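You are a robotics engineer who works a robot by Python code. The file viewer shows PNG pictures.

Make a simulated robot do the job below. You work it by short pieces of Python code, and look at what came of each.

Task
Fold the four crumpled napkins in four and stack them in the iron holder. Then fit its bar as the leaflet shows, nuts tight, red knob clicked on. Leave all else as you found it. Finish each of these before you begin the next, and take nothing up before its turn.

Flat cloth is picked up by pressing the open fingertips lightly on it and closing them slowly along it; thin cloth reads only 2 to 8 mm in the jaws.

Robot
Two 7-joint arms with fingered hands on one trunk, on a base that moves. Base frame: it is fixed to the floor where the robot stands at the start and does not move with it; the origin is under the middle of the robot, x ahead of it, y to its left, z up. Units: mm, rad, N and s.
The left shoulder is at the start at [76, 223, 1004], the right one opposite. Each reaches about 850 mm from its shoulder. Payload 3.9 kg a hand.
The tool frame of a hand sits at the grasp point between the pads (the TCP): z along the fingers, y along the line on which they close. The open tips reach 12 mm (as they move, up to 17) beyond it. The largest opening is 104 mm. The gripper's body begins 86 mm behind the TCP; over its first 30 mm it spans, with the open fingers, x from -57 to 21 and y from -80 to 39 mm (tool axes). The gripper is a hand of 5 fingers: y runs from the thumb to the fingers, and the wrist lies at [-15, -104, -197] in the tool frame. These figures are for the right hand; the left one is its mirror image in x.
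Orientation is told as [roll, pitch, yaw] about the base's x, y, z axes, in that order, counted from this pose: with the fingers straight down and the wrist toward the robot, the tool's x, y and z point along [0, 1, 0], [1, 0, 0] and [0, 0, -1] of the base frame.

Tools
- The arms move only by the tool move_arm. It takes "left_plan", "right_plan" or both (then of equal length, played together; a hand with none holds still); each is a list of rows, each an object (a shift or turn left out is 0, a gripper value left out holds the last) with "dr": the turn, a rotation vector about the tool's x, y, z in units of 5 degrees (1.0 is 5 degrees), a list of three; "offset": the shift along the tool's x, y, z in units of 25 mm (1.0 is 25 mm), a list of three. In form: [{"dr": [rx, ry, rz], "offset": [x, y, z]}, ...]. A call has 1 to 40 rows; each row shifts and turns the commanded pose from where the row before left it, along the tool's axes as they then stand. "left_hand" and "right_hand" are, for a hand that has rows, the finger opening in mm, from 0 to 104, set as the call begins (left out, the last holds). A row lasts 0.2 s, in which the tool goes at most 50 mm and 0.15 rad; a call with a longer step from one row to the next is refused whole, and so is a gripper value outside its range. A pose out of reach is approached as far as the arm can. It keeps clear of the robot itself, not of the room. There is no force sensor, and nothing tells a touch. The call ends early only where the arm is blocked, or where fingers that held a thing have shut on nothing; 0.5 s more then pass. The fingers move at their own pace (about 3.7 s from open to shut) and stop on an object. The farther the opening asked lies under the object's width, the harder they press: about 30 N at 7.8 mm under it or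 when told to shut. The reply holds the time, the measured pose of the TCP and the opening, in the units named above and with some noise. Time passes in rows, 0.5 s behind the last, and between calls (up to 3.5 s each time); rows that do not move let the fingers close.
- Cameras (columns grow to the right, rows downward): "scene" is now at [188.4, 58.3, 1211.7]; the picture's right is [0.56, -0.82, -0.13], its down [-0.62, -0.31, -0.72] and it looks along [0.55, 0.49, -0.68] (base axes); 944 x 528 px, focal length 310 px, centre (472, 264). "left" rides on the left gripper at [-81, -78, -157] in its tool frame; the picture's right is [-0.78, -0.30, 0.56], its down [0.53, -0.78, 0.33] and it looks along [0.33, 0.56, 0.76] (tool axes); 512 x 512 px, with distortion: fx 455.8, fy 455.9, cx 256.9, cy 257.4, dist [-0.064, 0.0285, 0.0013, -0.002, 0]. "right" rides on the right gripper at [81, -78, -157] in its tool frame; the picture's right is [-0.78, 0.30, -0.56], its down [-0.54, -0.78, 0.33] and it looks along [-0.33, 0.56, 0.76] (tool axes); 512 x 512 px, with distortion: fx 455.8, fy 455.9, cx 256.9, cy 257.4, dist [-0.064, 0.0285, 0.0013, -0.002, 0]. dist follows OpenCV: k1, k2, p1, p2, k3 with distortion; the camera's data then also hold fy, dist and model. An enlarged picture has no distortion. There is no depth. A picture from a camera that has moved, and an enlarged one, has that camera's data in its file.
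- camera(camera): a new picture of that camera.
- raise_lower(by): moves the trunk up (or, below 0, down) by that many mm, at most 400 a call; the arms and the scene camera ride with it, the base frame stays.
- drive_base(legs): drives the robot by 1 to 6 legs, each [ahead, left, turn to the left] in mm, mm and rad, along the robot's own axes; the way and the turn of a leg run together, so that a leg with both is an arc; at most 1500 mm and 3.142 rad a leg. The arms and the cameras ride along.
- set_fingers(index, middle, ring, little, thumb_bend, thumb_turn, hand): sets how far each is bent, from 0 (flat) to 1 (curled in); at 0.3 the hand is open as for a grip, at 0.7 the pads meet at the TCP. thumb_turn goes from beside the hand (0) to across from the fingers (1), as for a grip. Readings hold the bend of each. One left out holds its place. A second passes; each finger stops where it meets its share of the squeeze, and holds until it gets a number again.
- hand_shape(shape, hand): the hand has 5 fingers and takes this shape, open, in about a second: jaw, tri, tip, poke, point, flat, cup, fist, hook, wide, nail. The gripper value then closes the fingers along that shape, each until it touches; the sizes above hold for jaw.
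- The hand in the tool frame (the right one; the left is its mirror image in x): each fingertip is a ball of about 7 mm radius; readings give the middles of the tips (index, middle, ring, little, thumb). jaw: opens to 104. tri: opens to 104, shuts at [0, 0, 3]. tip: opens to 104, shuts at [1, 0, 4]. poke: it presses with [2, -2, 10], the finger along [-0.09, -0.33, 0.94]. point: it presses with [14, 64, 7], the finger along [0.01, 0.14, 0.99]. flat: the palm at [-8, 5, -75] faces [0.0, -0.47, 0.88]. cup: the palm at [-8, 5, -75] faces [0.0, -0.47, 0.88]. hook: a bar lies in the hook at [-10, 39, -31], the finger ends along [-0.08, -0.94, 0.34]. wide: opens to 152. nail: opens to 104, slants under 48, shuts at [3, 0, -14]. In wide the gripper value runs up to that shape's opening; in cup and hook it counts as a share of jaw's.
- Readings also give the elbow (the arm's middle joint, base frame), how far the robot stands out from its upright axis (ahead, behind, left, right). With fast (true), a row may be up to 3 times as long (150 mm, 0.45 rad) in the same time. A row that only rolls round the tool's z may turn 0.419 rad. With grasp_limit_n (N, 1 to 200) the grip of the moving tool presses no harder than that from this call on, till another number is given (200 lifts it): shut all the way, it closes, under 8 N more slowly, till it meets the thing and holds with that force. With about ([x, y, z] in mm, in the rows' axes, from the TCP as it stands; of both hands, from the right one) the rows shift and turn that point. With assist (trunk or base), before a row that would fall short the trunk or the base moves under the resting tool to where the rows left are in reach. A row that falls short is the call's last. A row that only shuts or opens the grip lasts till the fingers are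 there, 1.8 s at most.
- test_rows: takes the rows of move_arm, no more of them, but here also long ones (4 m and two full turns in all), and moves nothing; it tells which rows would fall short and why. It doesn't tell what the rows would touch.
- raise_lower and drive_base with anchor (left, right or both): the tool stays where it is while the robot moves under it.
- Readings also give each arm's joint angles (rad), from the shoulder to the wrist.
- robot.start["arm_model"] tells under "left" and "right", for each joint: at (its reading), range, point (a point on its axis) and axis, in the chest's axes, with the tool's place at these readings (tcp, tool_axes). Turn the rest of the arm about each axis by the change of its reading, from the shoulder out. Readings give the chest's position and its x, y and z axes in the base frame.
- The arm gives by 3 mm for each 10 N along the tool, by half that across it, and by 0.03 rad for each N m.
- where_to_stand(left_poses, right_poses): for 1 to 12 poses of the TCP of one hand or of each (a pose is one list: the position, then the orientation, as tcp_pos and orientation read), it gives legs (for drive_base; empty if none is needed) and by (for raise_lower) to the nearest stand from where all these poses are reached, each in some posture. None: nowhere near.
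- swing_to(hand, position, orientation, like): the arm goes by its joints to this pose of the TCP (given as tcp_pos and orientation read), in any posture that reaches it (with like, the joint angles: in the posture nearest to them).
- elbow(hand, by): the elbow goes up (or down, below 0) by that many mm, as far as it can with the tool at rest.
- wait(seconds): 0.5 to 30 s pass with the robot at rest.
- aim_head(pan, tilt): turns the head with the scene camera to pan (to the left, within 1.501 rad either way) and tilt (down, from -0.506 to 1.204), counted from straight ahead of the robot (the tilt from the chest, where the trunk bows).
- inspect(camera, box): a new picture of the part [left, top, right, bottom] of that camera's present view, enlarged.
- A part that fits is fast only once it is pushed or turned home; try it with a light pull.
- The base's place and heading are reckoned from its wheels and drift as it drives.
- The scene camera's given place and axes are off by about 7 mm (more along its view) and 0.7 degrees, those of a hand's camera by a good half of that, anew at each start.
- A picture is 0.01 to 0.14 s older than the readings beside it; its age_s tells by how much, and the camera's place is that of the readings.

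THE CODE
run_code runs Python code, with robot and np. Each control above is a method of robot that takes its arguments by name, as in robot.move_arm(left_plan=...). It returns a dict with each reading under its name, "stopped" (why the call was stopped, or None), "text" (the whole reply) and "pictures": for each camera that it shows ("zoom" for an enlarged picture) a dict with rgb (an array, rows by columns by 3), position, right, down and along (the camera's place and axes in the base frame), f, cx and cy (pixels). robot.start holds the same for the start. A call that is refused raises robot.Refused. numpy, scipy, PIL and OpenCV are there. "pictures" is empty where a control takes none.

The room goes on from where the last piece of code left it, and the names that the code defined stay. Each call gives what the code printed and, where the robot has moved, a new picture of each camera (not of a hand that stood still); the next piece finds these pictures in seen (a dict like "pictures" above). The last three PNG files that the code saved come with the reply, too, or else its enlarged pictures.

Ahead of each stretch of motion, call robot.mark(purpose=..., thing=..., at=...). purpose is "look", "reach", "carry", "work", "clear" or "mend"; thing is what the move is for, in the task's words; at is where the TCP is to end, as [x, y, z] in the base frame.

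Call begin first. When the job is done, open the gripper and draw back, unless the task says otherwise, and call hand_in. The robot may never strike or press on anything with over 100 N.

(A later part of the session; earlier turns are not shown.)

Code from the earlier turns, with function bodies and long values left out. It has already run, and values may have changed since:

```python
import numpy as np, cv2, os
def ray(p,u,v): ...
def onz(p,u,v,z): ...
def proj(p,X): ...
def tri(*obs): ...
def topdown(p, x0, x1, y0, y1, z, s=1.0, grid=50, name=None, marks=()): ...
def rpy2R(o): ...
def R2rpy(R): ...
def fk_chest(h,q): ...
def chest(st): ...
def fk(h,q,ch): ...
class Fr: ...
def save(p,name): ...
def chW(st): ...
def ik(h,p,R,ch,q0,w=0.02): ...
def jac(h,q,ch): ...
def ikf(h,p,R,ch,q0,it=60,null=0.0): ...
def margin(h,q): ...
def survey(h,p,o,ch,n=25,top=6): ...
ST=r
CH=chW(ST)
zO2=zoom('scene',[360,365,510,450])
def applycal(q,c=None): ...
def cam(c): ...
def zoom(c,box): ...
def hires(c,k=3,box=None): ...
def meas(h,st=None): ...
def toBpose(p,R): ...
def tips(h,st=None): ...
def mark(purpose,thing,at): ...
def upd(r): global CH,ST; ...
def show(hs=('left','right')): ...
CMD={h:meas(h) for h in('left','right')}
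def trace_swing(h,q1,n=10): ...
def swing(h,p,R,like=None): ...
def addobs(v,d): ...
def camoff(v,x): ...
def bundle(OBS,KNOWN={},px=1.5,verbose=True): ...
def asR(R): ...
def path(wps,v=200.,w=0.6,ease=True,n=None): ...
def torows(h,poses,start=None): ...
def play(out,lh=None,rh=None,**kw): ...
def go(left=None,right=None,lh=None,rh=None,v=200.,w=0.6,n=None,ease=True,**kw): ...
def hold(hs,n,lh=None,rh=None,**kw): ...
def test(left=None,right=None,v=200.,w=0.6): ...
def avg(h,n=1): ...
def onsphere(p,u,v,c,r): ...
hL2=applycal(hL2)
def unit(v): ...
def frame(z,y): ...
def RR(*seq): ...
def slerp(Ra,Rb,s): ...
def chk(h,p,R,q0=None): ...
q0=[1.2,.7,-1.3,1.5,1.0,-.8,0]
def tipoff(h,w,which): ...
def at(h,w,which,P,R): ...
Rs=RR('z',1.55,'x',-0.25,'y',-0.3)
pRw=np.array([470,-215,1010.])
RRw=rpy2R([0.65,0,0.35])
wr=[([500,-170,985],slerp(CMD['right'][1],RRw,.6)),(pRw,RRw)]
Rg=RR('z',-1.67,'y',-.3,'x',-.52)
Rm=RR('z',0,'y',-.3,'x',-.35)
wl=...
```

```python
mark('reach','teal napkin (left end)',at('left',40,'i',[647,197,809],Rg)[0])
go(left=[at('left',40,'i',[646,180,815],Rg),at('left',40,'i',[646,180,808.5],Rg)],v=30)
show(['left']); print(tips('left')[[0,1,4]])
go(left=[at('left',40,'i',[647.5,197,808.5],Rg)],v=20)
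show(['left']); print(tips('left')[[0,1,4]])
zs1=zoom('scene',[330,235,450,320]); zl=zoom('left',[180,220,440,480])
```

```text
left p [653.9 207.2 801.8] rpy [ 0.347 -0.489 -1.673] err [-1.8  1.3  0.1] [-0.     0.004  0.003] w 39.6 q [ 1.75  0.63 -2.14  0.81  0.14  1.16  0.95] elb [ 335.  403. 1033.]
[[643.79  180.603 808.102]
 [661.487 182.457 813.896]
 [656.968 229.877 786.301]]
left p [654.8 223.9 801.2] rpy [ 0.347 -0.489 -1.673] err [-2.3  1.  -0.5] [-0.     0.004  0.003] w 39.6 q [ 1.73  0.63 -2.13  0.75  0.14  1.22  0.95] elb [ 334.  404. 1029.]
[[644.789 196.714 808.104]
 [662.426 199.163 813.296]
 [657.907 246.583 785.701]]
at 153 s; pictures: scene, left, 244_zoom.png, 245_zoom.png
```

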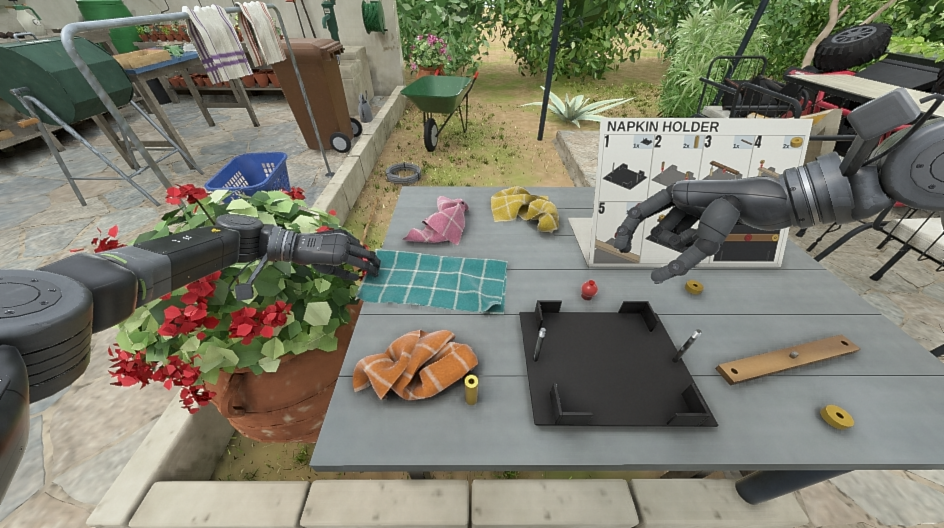

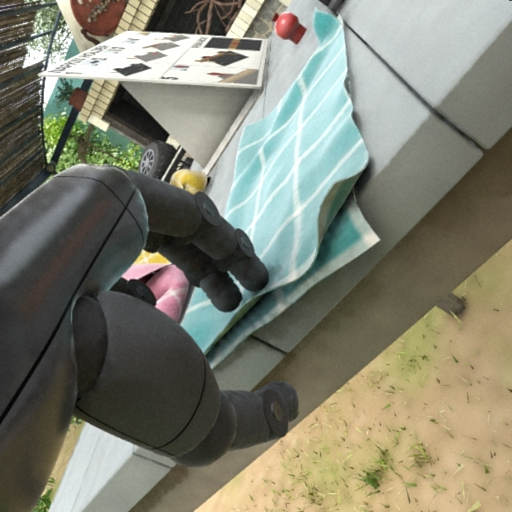

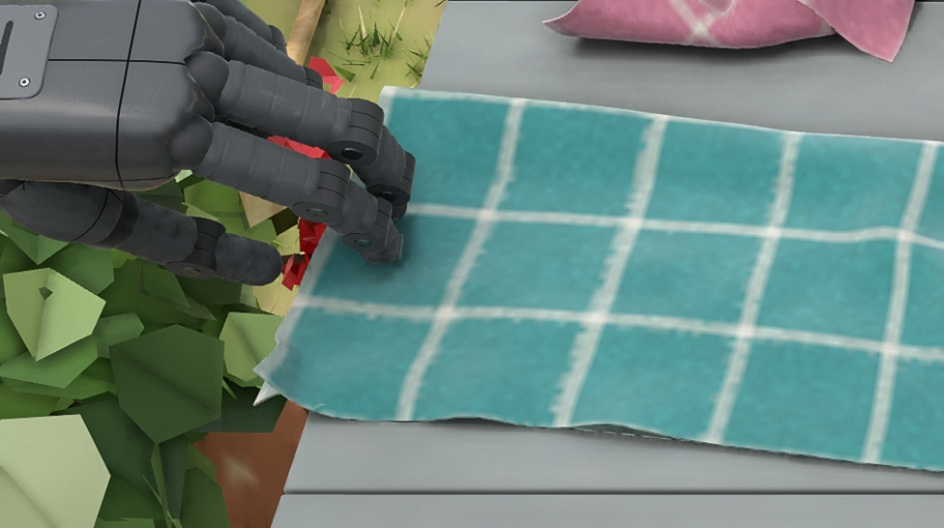

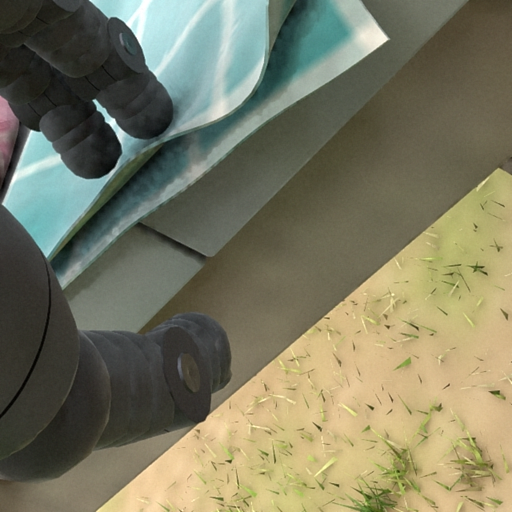

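```python
print(zl['position'])
print('corner',tri((zl,389,39),(zs1,254,405)))
for uv in [(320,258),(300,298),(385,88)]: print(onz(zs1,*uv,806))
C0=tri((zl,389,39),(zs1,254,405))[0]
for uv in [(300,103),(250,135),(190,185),(130,230),(60,285)]:
    o,d=ray(zl,*uv); print(uv,[(o+d*(y-o[1])/d[1]).round(1) for y in (210,215,220)])
print('seam',onz(zl,140,222,800))
```

```text
[538.266 361.458 869.354]
corner (array([587.939, 226.417, 793.101]), [0.7, 0.7])
[641.133 216.339 806.   ]
[622.311 218.013 806.   ]
[731.306 215.706 806.   ]
(300, 103) [array([617.1, 210. , 788.8]), array([614.5, 215. , 791.5]), array([611.9, 220. , 794.1])]
(250, 135) [array([630.1, 210. , 792.2]), array([627.1, 215. , 794.8]), array([624.1, 220. , 797.3])]
(190, 185) [array([649.6, 210. , 794.6]), array([645.9, 215. , 797.1]), array([642.3, 220. , 799.6])]
(130, 230) [array([669.6, 210. , 798.2]), array([665.3, 215. , 800.5]), array([660.9, 220. , 802.9])]
(60, 285) [array([696.1, 210. , 802.2]), array([690.9, 215. , 804.4]), array([685.7, 220. , 806.7])]
seam [661.803 214.998 800.   ]
at 153 s; pictures: none, as the robot has not moved
```

```python
go(left=[at('left',40,'i',[647,195,815],Rg),at('left',40,'i',[646,183,814],Rg),at('left',40,'i',[646,182,805],Rg)],v=35)
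show(['left']); print(tips('left')[[0,1,4]])
go(left=[at('left',40,'i',[647.5,197,805],Rg)],v=15)
show(['left']); print(tips('left')[[0,1,4]])
zs1=zoom('scene',[330,235,450,320]); zl=zoom('left',[180,220,440,480])
```

```text
left p [653.4 209.6 800.5] rpy [ 0.349 -0.492 -1.673] err [-2.3  1.7  2.3] [-0.004  0.003  0.004] w 40.0 q [ 1.74  0.63 -2.12  0.8   0.13  1.17  0.95] elb [ 334.  404. 1030.]
[[643.767 183.465 807.745]
 [661.024 184.928 812.686]
 [656.5   232.256 784.934]]
left p [655.  223.1 800.9] rpy [ 0.349 -0.494 -1.673] err [-2.2  0.3  2.7] [-0.006  0.003  0.004] w 39.2 q [ 1.72  0.63 -2.12  0.74  0.13  1.22  0.95] elb [ 335.  403. 1026.]
[[645.103 196.665 807.712]
 [662.603 198.49  813.133]
 [658.073 245.763 785.288]]
at 156 s; pictures: scene, 249_zoom.png, 250_zoom.png
```

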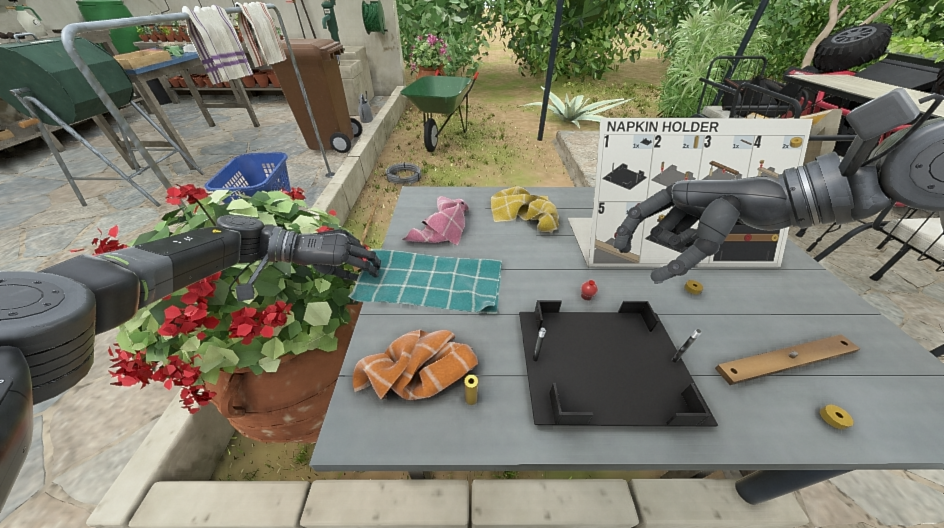

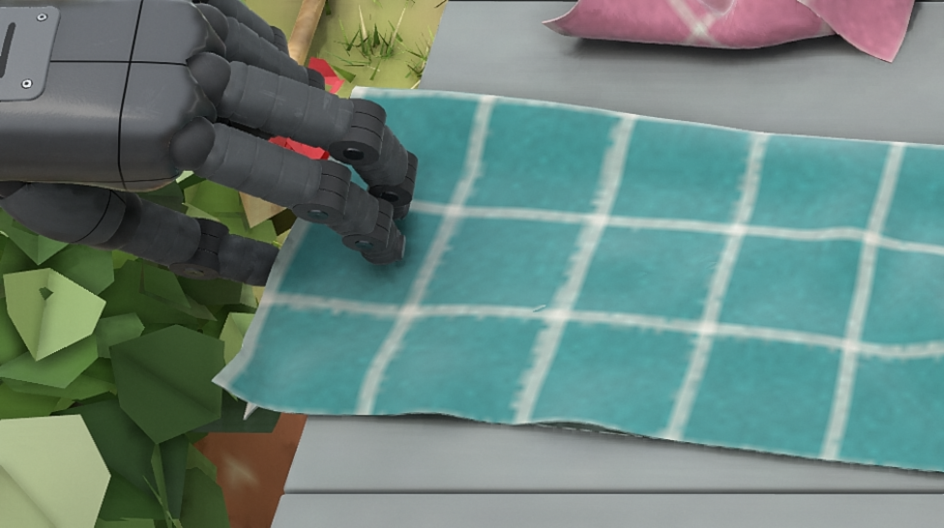

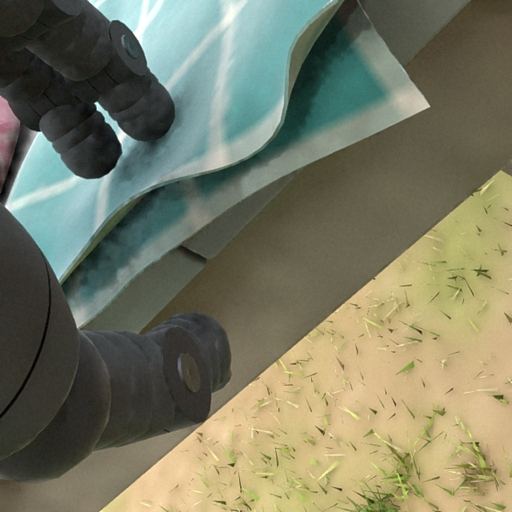

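```python
Rg2=RR('z',-1.67,'y',-.3,'x',-.62)
go(left=[at('left',40,'i',[647,198,813],Rg),at('left',48,'t',[660,244,778],Rg2)],lh=49,v=30,n=4)
go(left=[at('left',49,'t',[658,219,777],Rg2)],v=35)
print(tips('left')[[0,1,4]])
z0=zoom('left',[180,220,440,480])
go(left=[at('left',0,'t',[657,217,810],Rg2)],lh=0,n=8,ease=False,grasp_limit_n=10)
hold(['left'],2)
show(['left']); print(ST['left_fingertips']); print(tips('left')[[0,1,4]])
zs1=zoom('scene',[330,235,450,320]); zl=zoom('left',[180,220,440,480])
```

```text
[[642.245 167.019 809.724]
 [658.428 167.435 814.716]
 [655.909 220.987 777.195]]
left p [653.2 213.4 817. ] rpy [ 0.356 -0.588 -1.676] err [-2.1  1.2 -0. ] [0.    0.007 0.004] w 0.0 q [ 1.71  0.64 -2.09  0.76  0.2   1.25  0.95] elb [ 333.  406. 1025.]
[[-10.3, 3.4, 4.2], [9.8, 0.5, 5.0], [25.2, -6.8, -61.7], [35.7, -7.9, -67.6], [-0.1, -10.6, 4.1]]
[[644.332 207.29  812.624]
 [663.963 211.133 816.22 ]
 [655.241 219.887 807.894]]
at 162 s; pictures: scene, left, 254_zoom.png, 257_zoom.png, 258_zoom.png
```

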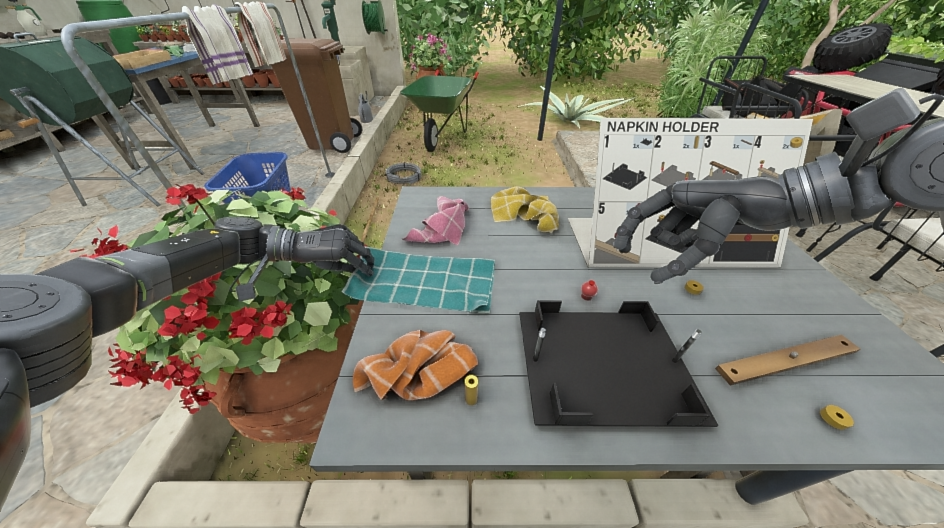

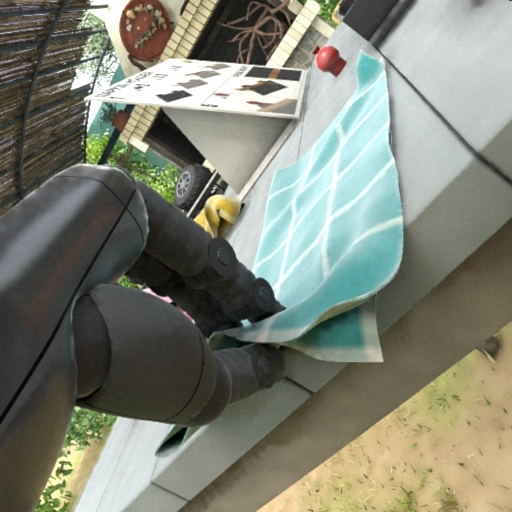

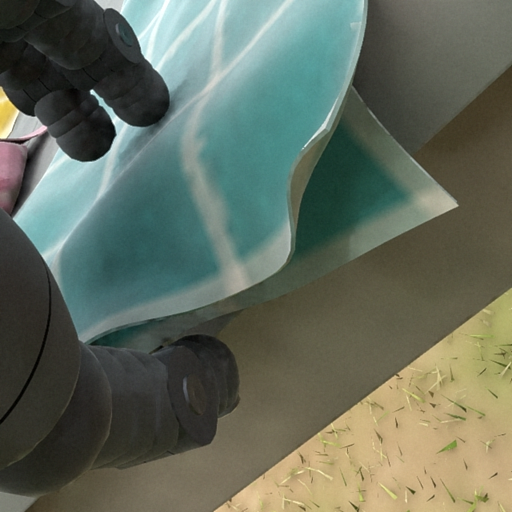

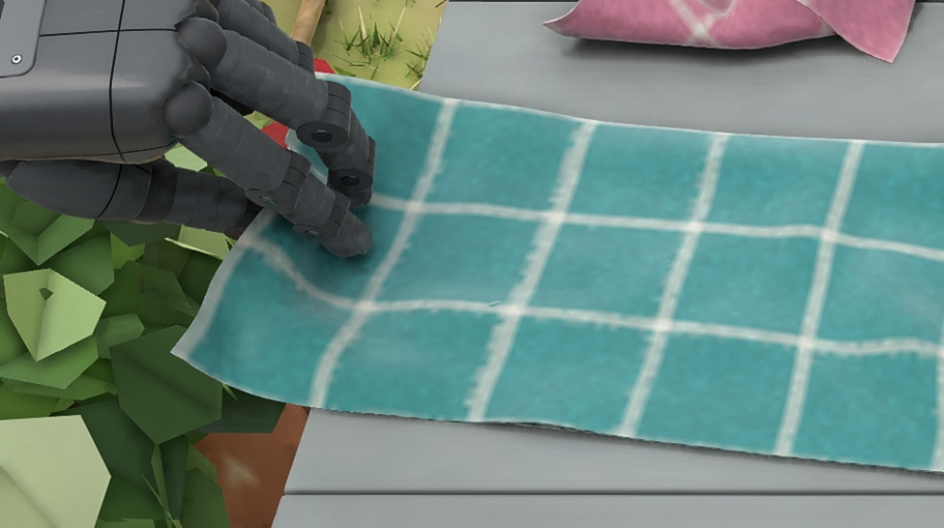

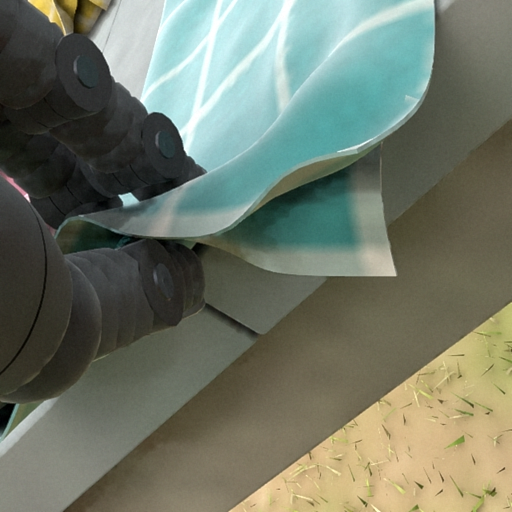

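```python
zs=zoom('scene',[330,230,530,340]); topdown(zs,520,760,-120,260,802,2.5,50,'a.png')
def Rf(th,yaw=-1.67): return RR('z',-1.571,'y',-.3,'x',th,'z',yaw+1.571)
wl=[([652,190,868],Rf(-.45)),([645,120,905],Rf(-.05)),([637,45,885],Rf(.35)),([633,-6,842],Rf(.6))]
test(left=wl,v=90)
```

```text
17 rows: every row is in reach
left fingertips at the last pose, as now bent (base frame): [[671.0, 818.0, 835.0], [691.0, 818.0, 840.0], [687.0, 781.0, 902.0], [698.0, 780.0, 910.0], [680.0, 828.0, 845.0]]
at 163 s; pictures: scene, a.png
```

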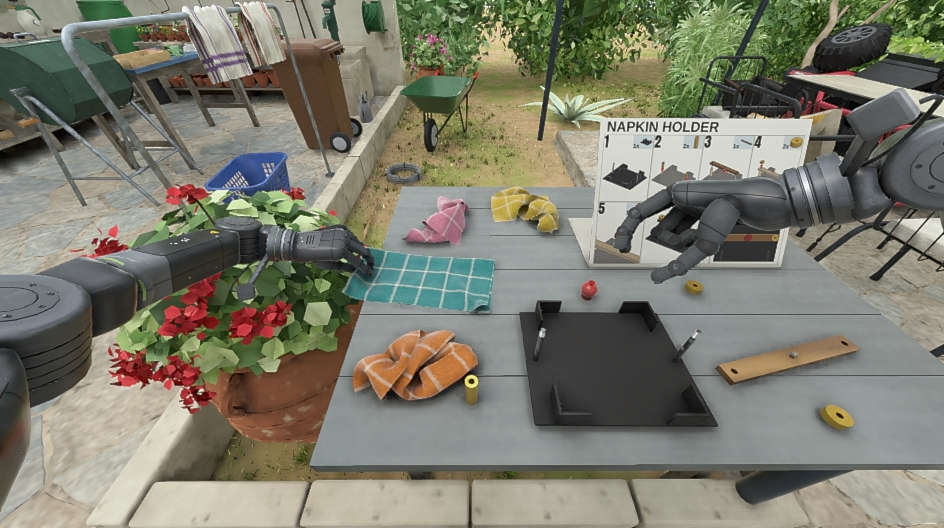

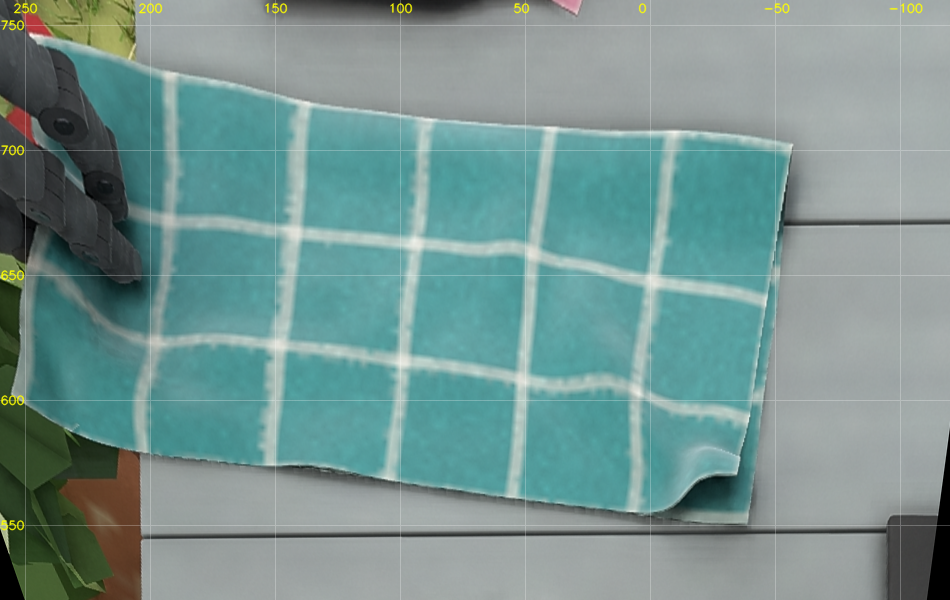

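```python
wl=[([653,190,868],Rf(-.45)),([647,120,903],Rf(-.05)),([640,45,885],Rf(.35)),([636,-8,845],Rf(.6))]
mark('work','teal napkin (second fold)',[635,-18,818])
go(left=wl,v=85)
show(['left']); print(ST['left_fingertips'])
zs=zoom('scene',[370,230,530,330]); zr=zoom('right',[100,100,330,330])
```

```text
left p [635.4  -7.4 845.5] rpy [ 0.298  0.6   -1.666] err [-0.6  0.6  0.5] [0.    0.002 0.005] w 0.0 q [ 2.03 -0.06 -2.1   0.92 -1.13  1.12  2.18] elb [ 376.  185. 1125.]
[[-9.7, 3.0, 4.1], [9.8, 1.4, 5.4], [25.2, -4.0, -65.4], [37.4, -6.3, -70.1], [0.2, -10.6, 4.6]]
at 168 s; pictures: scene, left, 264_zoom.png, 265_zoom.png
```

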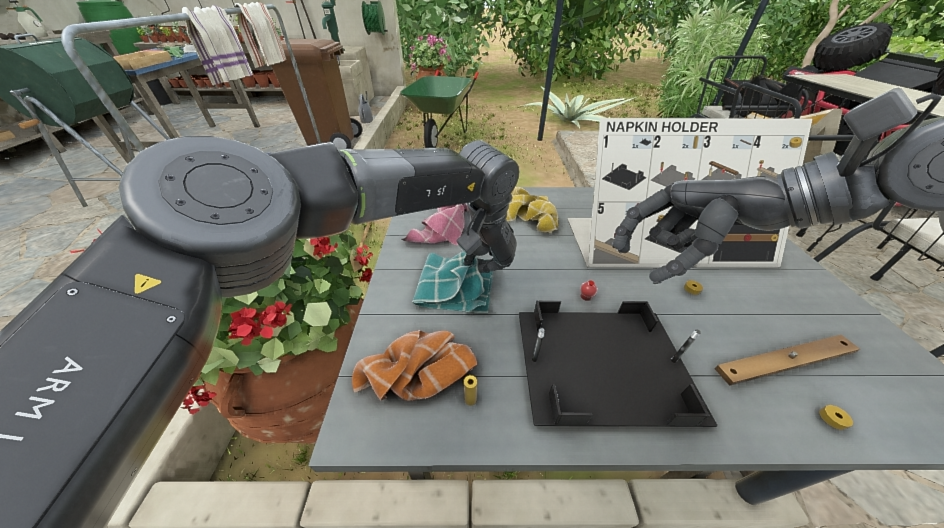

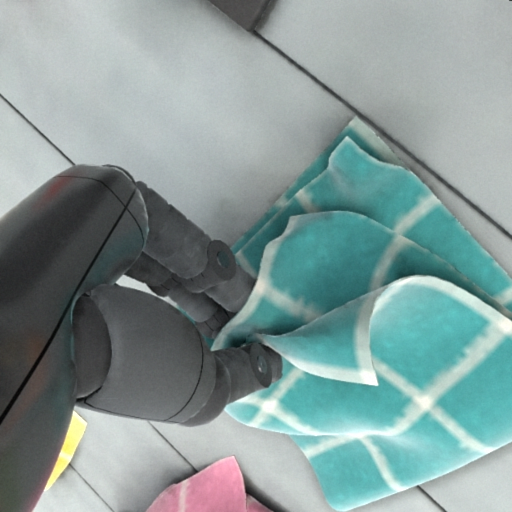

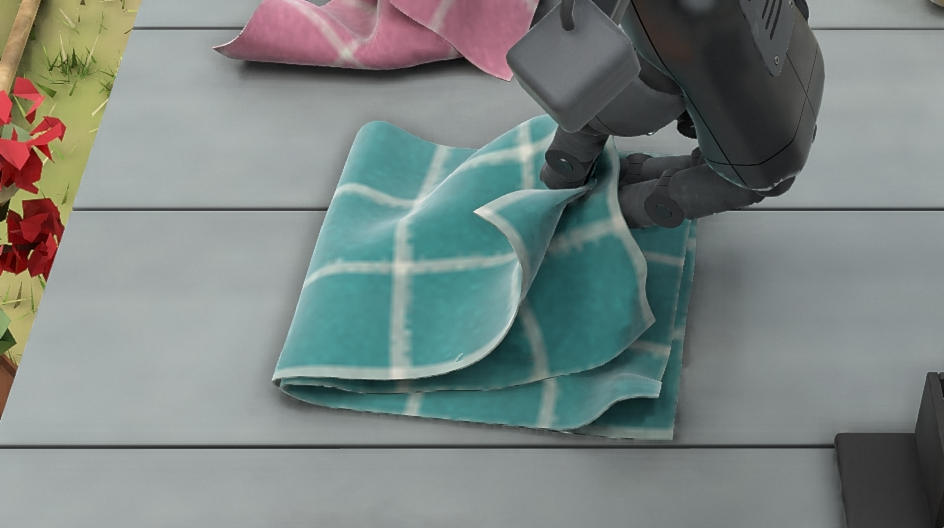

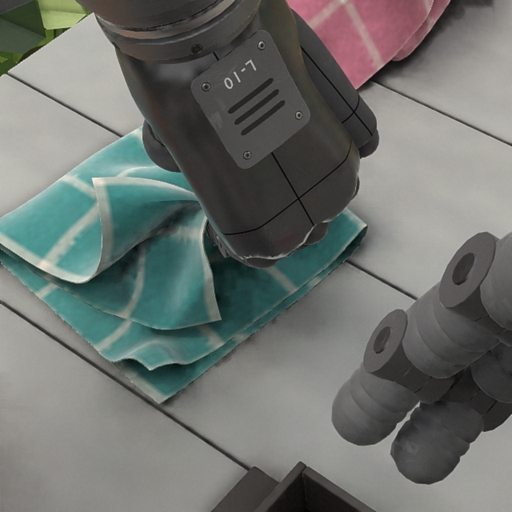

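```python
show()
zs=zoom('scene',[370,230,530,330]); zr=zoom('right',[100,100,330,330]); zl=cam('left')
for nm,a,b in [('topcorner',(474,211),(93,178)),('3rd corner',(655,321),(220,319)),('low corner',(673,439),(160,403)),('fold near',(273,381),(0,228))]:
    X,e=tri((zs,*a),(zr,*b)); print(nm,X.round(1),e)
for th in (.6,.8,.95,1.1):
    chk('left',[635,-18,828],Rf(th))
save(zs,'a.png'); save(zr,'b.png'); save(zl,'c.png')
```

```text
left p [635.4  -7.4 845.5] rpy [ 0.298  0.6   -1.666] err [-0.6  0.6  0.5] [0.    0.002 0.005] w 0.0 q [ 2.03 -0.06 -2.1   0.92 -1.13  1.12  2.18] elb [ 376.  185. 1125.]
right p [ 470.  -214.5 1010.2] rpy [ 0.648 -0.002  0.345] err [0.  0.5 0.2] [-0.001 -0.003 -0.005] w 45.4 q [ 1.52  1.22 -0.9   1.9   1.93 -1.19  0.56] elb [ 188. -524. 1027.]
topcorner [596.5  32.9 868.9] [0.2, 0.2]
3rd corner [599.4 -32.1 810.8] [0.1, 0.1]
low corner [550.3 -37.4 802.3] [0.3, 0.3]
fold near [581.2 110.3 798.2] [1.3, 1.3]
left [635 -18 828] [ 1.8  -0.03 -1.68  0.89 -1.58  1.3   2.23] e 0.0 0.000 m 0.37 elb [ 388.  190. 1061.] wr [ 589.  -36. 1046.]
left [635 -18 828] [ 1.79 -0.17 -1.72  0.73 -1.69  1.43  2.2 ] e 0.0 0.000 m 0.23 elb [ 381.  144. 1056.] wr [ 585.  -79. 1037.]
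left [635 -18 828] [ 1.76 -0.29 -1.74  0.57 -1.78  1.51  2.14] e 0.0 0.000 m 0.11 elb [ 369.  105. 1047.] wr [ 582. -109. 1025.]
left [635 -18 828] [ 1.71 -0.4  -1.74  0.3  -1.92  1.56  2.02] e 36.5 0.058 m 0.00 elb [ 355.   73. 1030.] wr [ 598. -106. 1008.]
at 168 s; pictures: a.png, b.png, c.png
```

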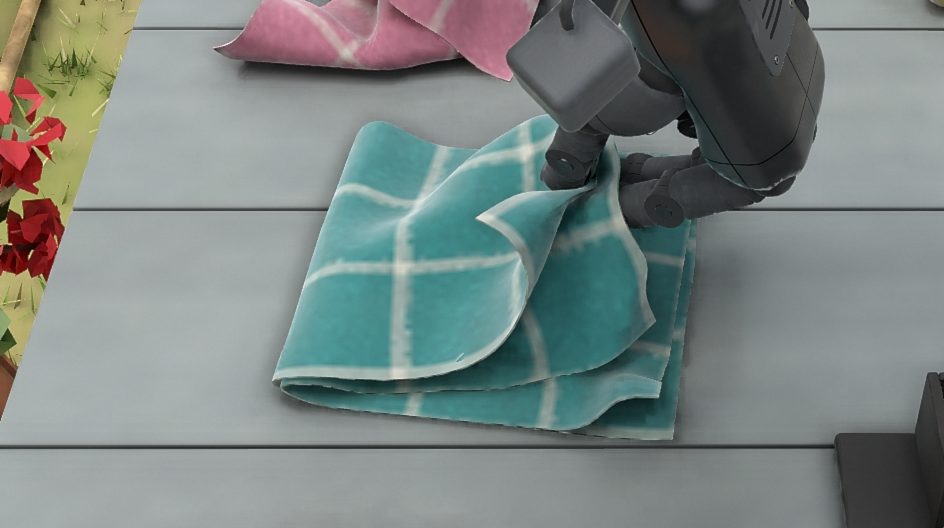

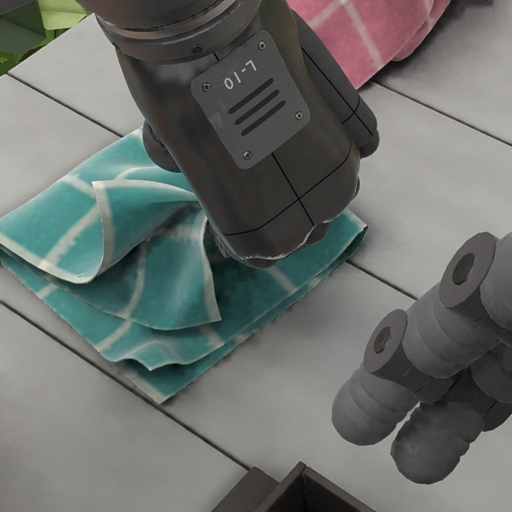

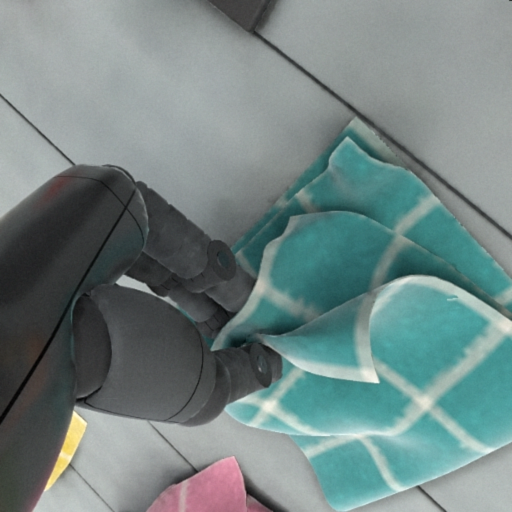

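```python
mark('work','teal napkin (second fold)',[630,-21,829])
go(left=[([630,-21,830],Rf(.82))],v=40,w=.4)
show(['left'])
z0=zoom('scene',[370,230,530,330])
mark('clear','teal napkin',[630,-24,833])
go(left=[([630,-23,834],Rf(.8))],lh=28,n=5,ease=False)
show(['left']); print(tips('left')[[0,1,4]])
zs=zoom('scene',[370,230,530,330]); zr=zoom('right',[100,100,330,330])
```

```text
left p [629.3 -20.1 830.1] rpy [ 0.299  0.819 -1.667] err [-0.7  0.9  0.1] [-0.001  0.001  0.004] w 0.0 q [ 1.92 -0.21 -2.01  0.75 -1.38  1.32  2.22] elb [ 374.  137. 1089.]
left p [629.5 -21.9 834.5] rpy [ 0.297  0.803 -1.669] err [-0.5  1.1  0.5] [0.003 0.002 0.003] w 29.5 q [ 1.88 -0.19 -1.87  0.76 -1.51  1.38  2.22] elb [ 377.  143. 1079.]
[[620.348 -31.796 813.598]
 [637.581 -36.708 818.354]
 [632.523  -4.629 848.059]]
at 170 s; pictures: scene, left, 271_zoom.png, 273_zoom.png, 274_zoom.png
```

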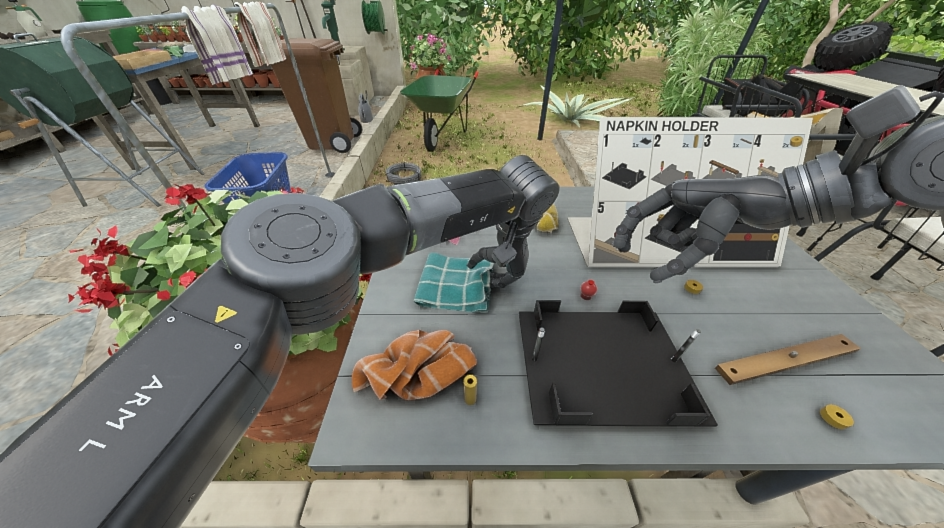

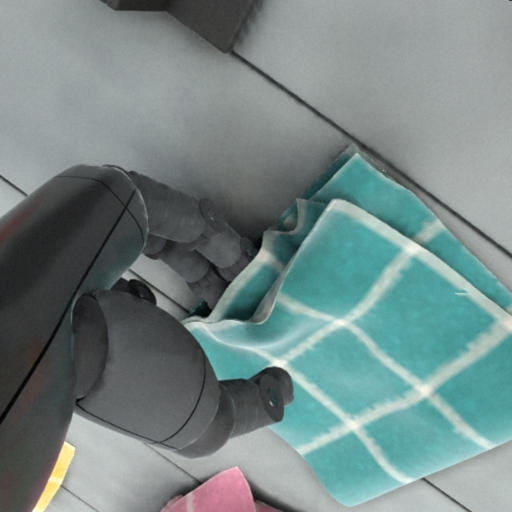

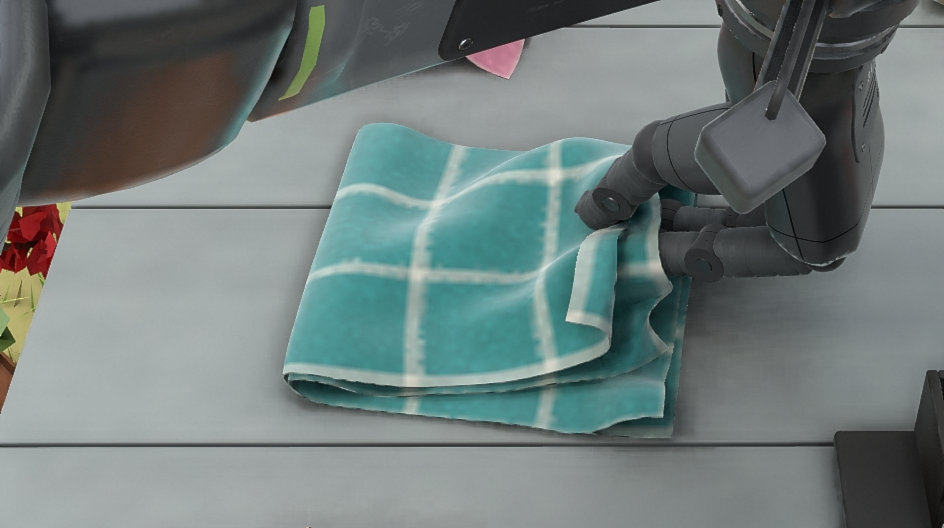

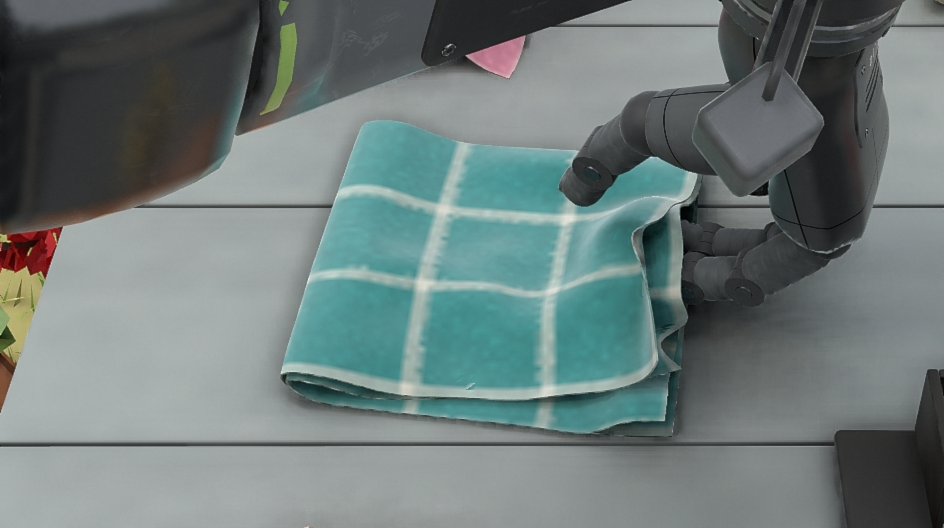

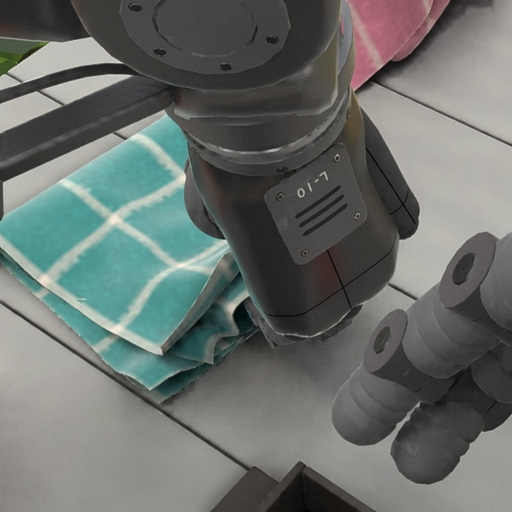

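```python
wl=[([629,-48,833],Rf(.6)),([627,-58,850],Rf(.45)),([625,-20,900],Rf(.2)),([630,100,900],Rf(-.1))]
test(left=wl,v=[50,60,120,140])
mark('clear','teal napkin',[630,100,900])
go(left=wl,lh=45,v=[50,60,120,140])
show(['left'])
zs=zoom('scene',[370,230,530,330]); zr=zoom('right',[100,100,330,330]); topdown(zr,520,740,-90,150,803,3,50,'a.png'); save(zs,'b.png'); save(zr,'c.png')
```

```text
13 rows: every row is in reach
left fingertips at the last pose, as now bent (base frame): [[652.0, 898.0, 896.0], [669.0, 901.0, 901.0], [664.0, 935.0, 960.0], [673.0, 937.0, 969.0], [656.0, 942.0, 895.0]]
left p [628.8 101.5 900.4] rpy [ 0.295 -0.101 -1.664] err [-1.2  1.5  0.4] [-0.001  0.005  0.005] w 45.0 q [ 1.62  0.57 -1.21  1.24 -1.25  1.2   1.98] elb [ 344.  385. 1016.]
at 173 s; pictures: scene, left, a.png, b.png, c.png
```

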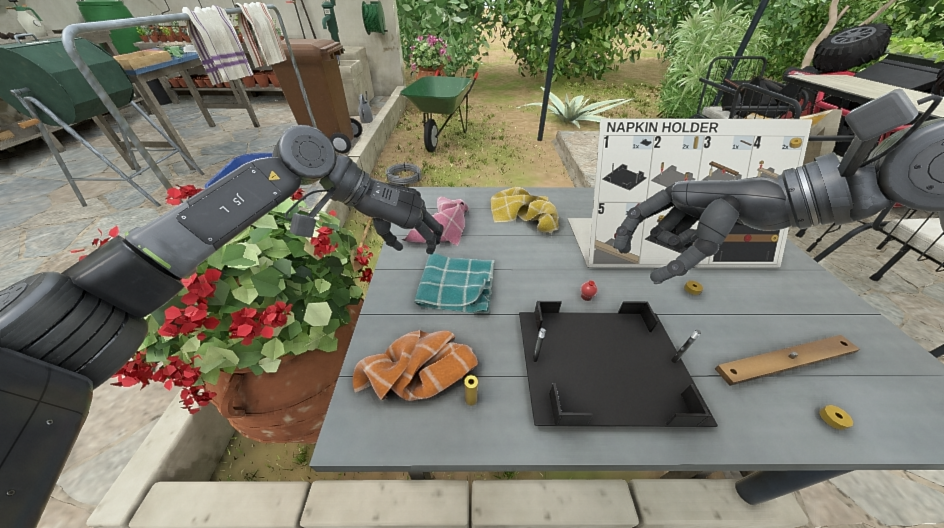

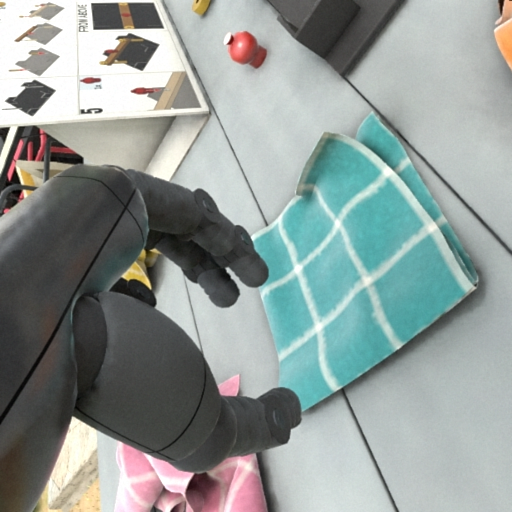

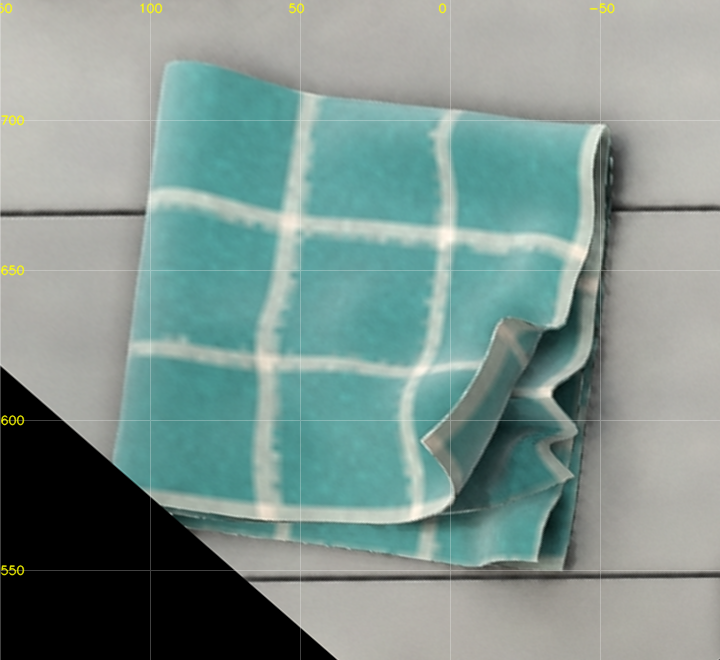

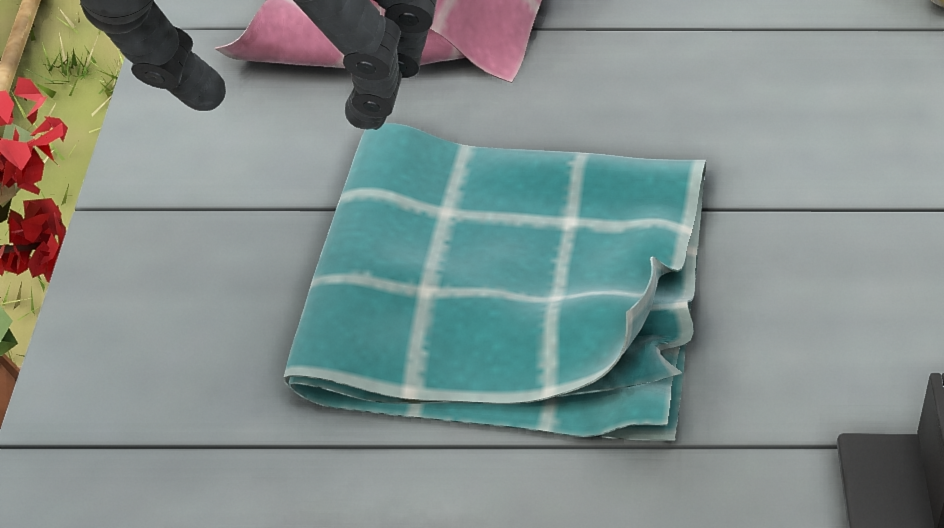

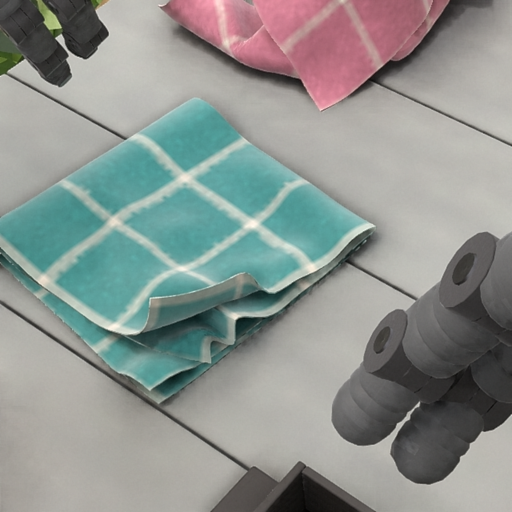

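```python
def tp(h,p,R):
    r=robot.test_rows(**{h+'_plan':torows(h,[(np.array(p,float),asR(R))])}); print(h,p,r['text'].split('fingertips')[0][:400])
for pit in (-.2,-.4,-.6):
  for roll in (0,-.4):
    print(pit,roll); survey('left',[398,-221,825],RR('x',roll,'y',pit),CH,n=25,top=2)
survey('right',[640,85,815],RR('z',1.47,'y',-.1),CH,n=25,top=2)
survey('right',[505,-221,820],RR('y',0),CH,n=25,top=2)
```

```text
-0.2 0
left [398, -221, 825] [[ 0.     0.98   0.199]
 [ 1.     0.     0.   ]
 [ 0.     0.199 -0.98 ]]
    [ 1.72 -0.39 -1.7   1.58  0.76 -1.78  1.94] m0.01 elb [ 356.   78. 1035.]
-0.2 -0.4
left [398, -221, 825] [[ 0.077  0.98   0.183]
 [ 0.921  0.    -0.389]
 [-0.382  0.199 -0.903]]
    [ 1.9  -0.23 -1.88  1.86 -2.46  1.41 -0.72] m0.18 elb [ 373.  129. 1086.]
    [ 0.86 -0.25 -1.21  1.86 -0.16 -1.72  1.37] m0.15 elb [263. 121. 807.]
-0.4 0
left [398, -221, 825] [[ 0.     0.921  0.389]
 [ 1.     0.     0.   ]
 [ 0.     0.389 -0.921]]
-0.4 -0.4
left [398, -221, 825] [[ 0.152  0.921  0.359]
 [ 0.921  0.    -0.389]
 [-0.359  0.389 -0.848]]
    [ 0.61 -0.28 -1.19  1.88 -0.53 -1.54  1.17] m0.12 elb [197. 112. 767.]
    [ 0.51 -0.32 -1.14  1.88  2.55  1.48 -2.07] m0.08 elb [169. 100. 760.]
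-0.6 0
left [398, -221, 825] [[ 0.     0.825  0.565]
 [ 1.     0.     0.   ]
 [ 0.     0.565 -0.825]]
    [ 1.02 -0.4  -1.55  1.62 -0.44 -1.97  1.37] m0.00 elb [282.  75. 851.]
-0.6 -0.4
left [398, -221, 825] [[ 0.22   0.825  0.52 ]
 [ 0.921  0.    -0.389]
 [-0.321  0.565 -0.76 ]]
    [ 0.66 -0.2  -1.34  1.88 -0.68 -1.47  1.3 ] m0.20 elb [212. 136. 767.]
    [ 0.48 -0.25 -1.23  1.88  2.36  1.35 -1.99] m0.15 elb [162. 121. 749.]
right [640, 85, 815] [[-0.99   0.1    0.1  ]
 [ 0.101  0.995  0.   ]
 [-0.099  0.01  -0.995]]
    [ 1.76  0.01 -1.76  0.75 -0.97  0.93  2.2 ] m0.41 elb [ 389. -208. 1045.]
    [ 1.54 -0.02 -1.15  0.75 -1.61  1.17  2.28] m0.38 elb [ 382. -200.  983.]
right [505, -221, 820] [[ 0.  1.  0.]
 [ 1.  0.  0.]
 [ 0.  0. -1.]]
    [ 1.84  1.02 -1.78  2.13 -2.21  1.19 -1.88] m0.38 elb [ 248. -495. 1057.]
    [ 1.19  0.95 -0.99  2.13  0.8  -1.49  1.01] m0.38 elb [ 239. -482.  944.]
at 173 s; pictures: none, as the robot has not moved
```

```python
print(tri((zs,285,376),(zr,0,228)),tri((zs,375,123),(zr,200,99)),tri((zs,313,281),(zr,62,180)),tri((zs,342,198),(zr,133,135)),tri((zs,426,289),(zr,113,220)))
qL=chk('left',[440,260,960],[-0.3,0,-0.3],[1.4,.9,-1.1,2.0,1.2,-1.3,.8]); trace_swing('left',qL,6)
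```

```text
(array([579.734, 105.938, 802.455]), [1.0, 1.0]) (array([714.982,  85.36 , 809.199]), [0.6, 0.6]) (array([620.805,  99.862, 809.584]), [0.2, 0.2]) (array([669.312,  94.51 , 808.792]), [0.4, 0.4]) (array([615.714,  55.84 , 810.548]), [0.0, 0.0])
left [440 260 960] [ 1.45  1.37 -0.9   2.11  1.67 -1.23  0.55] e 0.0 0.000 m 0.40 elb [ 142.  539. 1035.] wr [ 362.  360. 1144.]
  0.0 [627.  99. 902.] wr [ 596.  225. 1084.] elb [ 345.  382. 1017.]
  0.2 [ 629.   62. 1016.] wr [ 567.  262. 1094.] elb [ 321.  419. 1014.]
  0.3 [ 643.  101. 1121.] wr [ 534.  295. 1105.] elb [ 291.  452. 1013.]
  0.5 [ 661.  178. 1158.] wr [ 495.  322. 1117.] elb [ 258.  481. 1014.]
  0.7 [ 651.  240. 1115.] wr [ 453.  343. 1127.] elb [ 222.  506. 1018.]
  0.8 [ 580.  261. 1030.] wr [ 408.  355. 1137.] elb [ 183.  525. 1025.]
  1.0 [440. 260. 960.] wr [ 362.  360. 1144.] elb [ 142.  539. 1035.]
at 173 s; pictures: none, as the robot has not moved
```

```python
zo=zoom('scene',[345,320,495,410]); save(zo,'a.png')
hL2=applycal(hL2); save(hL2['rgb'][520:1032,700:1031],'b.png'); save(zO2,'c.png')
```

```text
at 173 s; pictures: a.png, b.png, c.png
```

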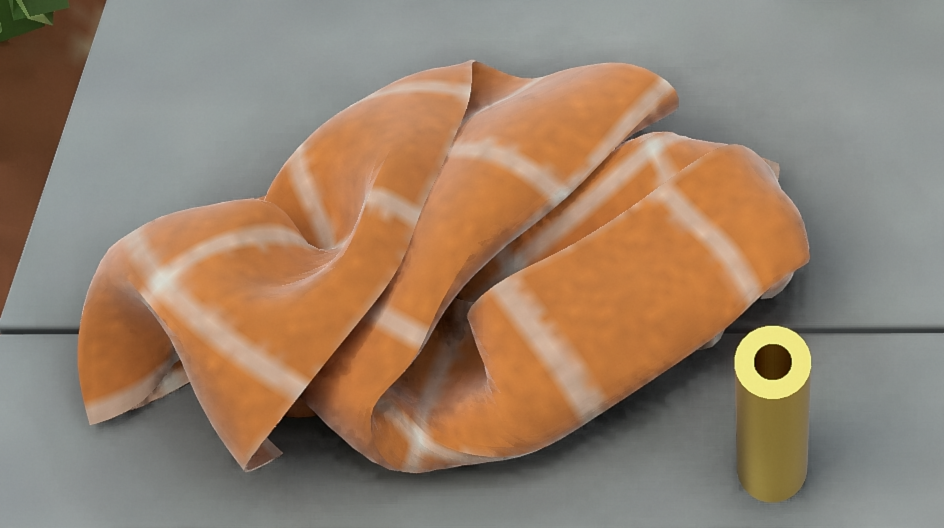

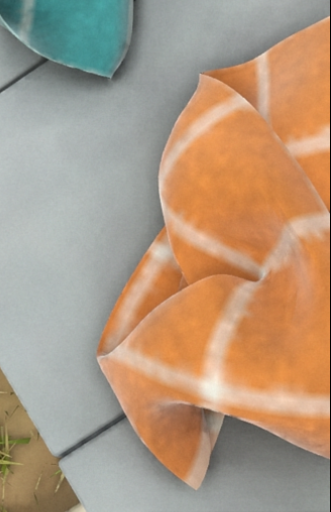

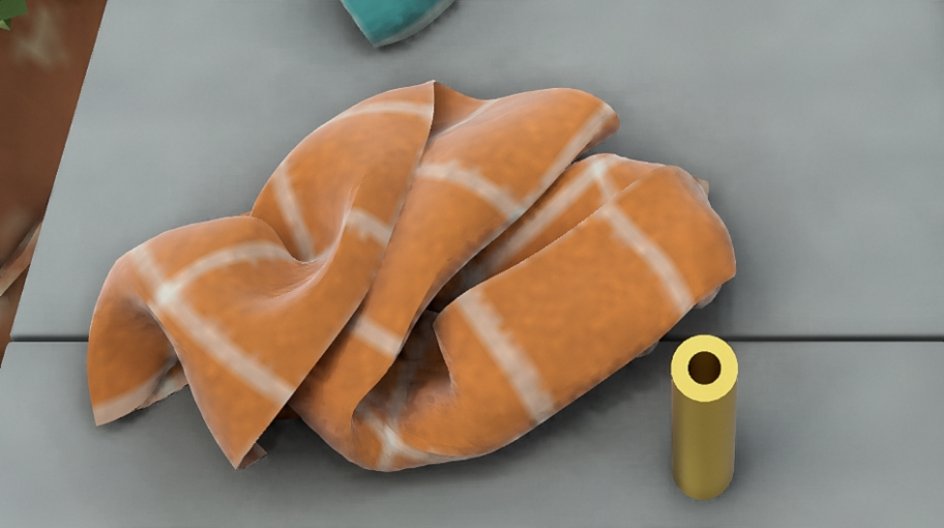

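```python
qL=chk('left',[400,250,930],[-0.2,0,-0.5],[1.3,.9,-1.1,2.0,1.0,-1.3,.8]); trace_swing('left',qL,6)
mark('reach','orange napkin (wait beside it)',[400,250,930])
try:
    swing('left',[400,250,930],[-0.2,0,-0.5],qL)
except robot.Refused as e: print('refused',e)
show(['left'])
```

```text
left [400 250 930] [ 1.34  1.44 -0.86  2.24  1.7  -1.17  0.38] e 0.0 0.000 m 0.27 elb [ 119.  544. 1036.] wr [ 334.  347. 1120.]
  0.0 [627.  99. 902.] wr [ 596.  225. 1084.] elb [ 345.  382. 1017.]
  0.2 [ 622.   63. 1009.] wr [ 564.  264. 1088.] elb [ 318.  422. 1009.]
  0.3 [ 630.   99. 1108.] wr [ 525.  297. 1094.] elb [ 285.  458. 1006.]
  0.5 [ 643.  172. 1139.] wr [ 482.  322. 1102.] elb [ 247.  488. 1006.]
  0.7 [ 627.  228. 1091.] wr [ 435.  340. 1109.] elb [ 206.  513. 1011.]
  0.8 [ 549.  248. 1002.] wr [ 385.  348. 1116.] elb [ 163.  532. 1021.]
  1.0 [400. 250. 930.] wr [ 334.  347. 1120.] elb [ 119.  544. 1036.]
left p [399.8 250.8 930.1] rpy [-0.199  0.    -0.503] err [-0.2  0.8  0.1] [ 0.001 -0.    -0.003] w 45.0 q [ 1.32  1.43 -0.83  2.25  1.69 -1.19  0.39] elb [ 122.  546. 1032.]
at 178 s; pictures: scene, left
```

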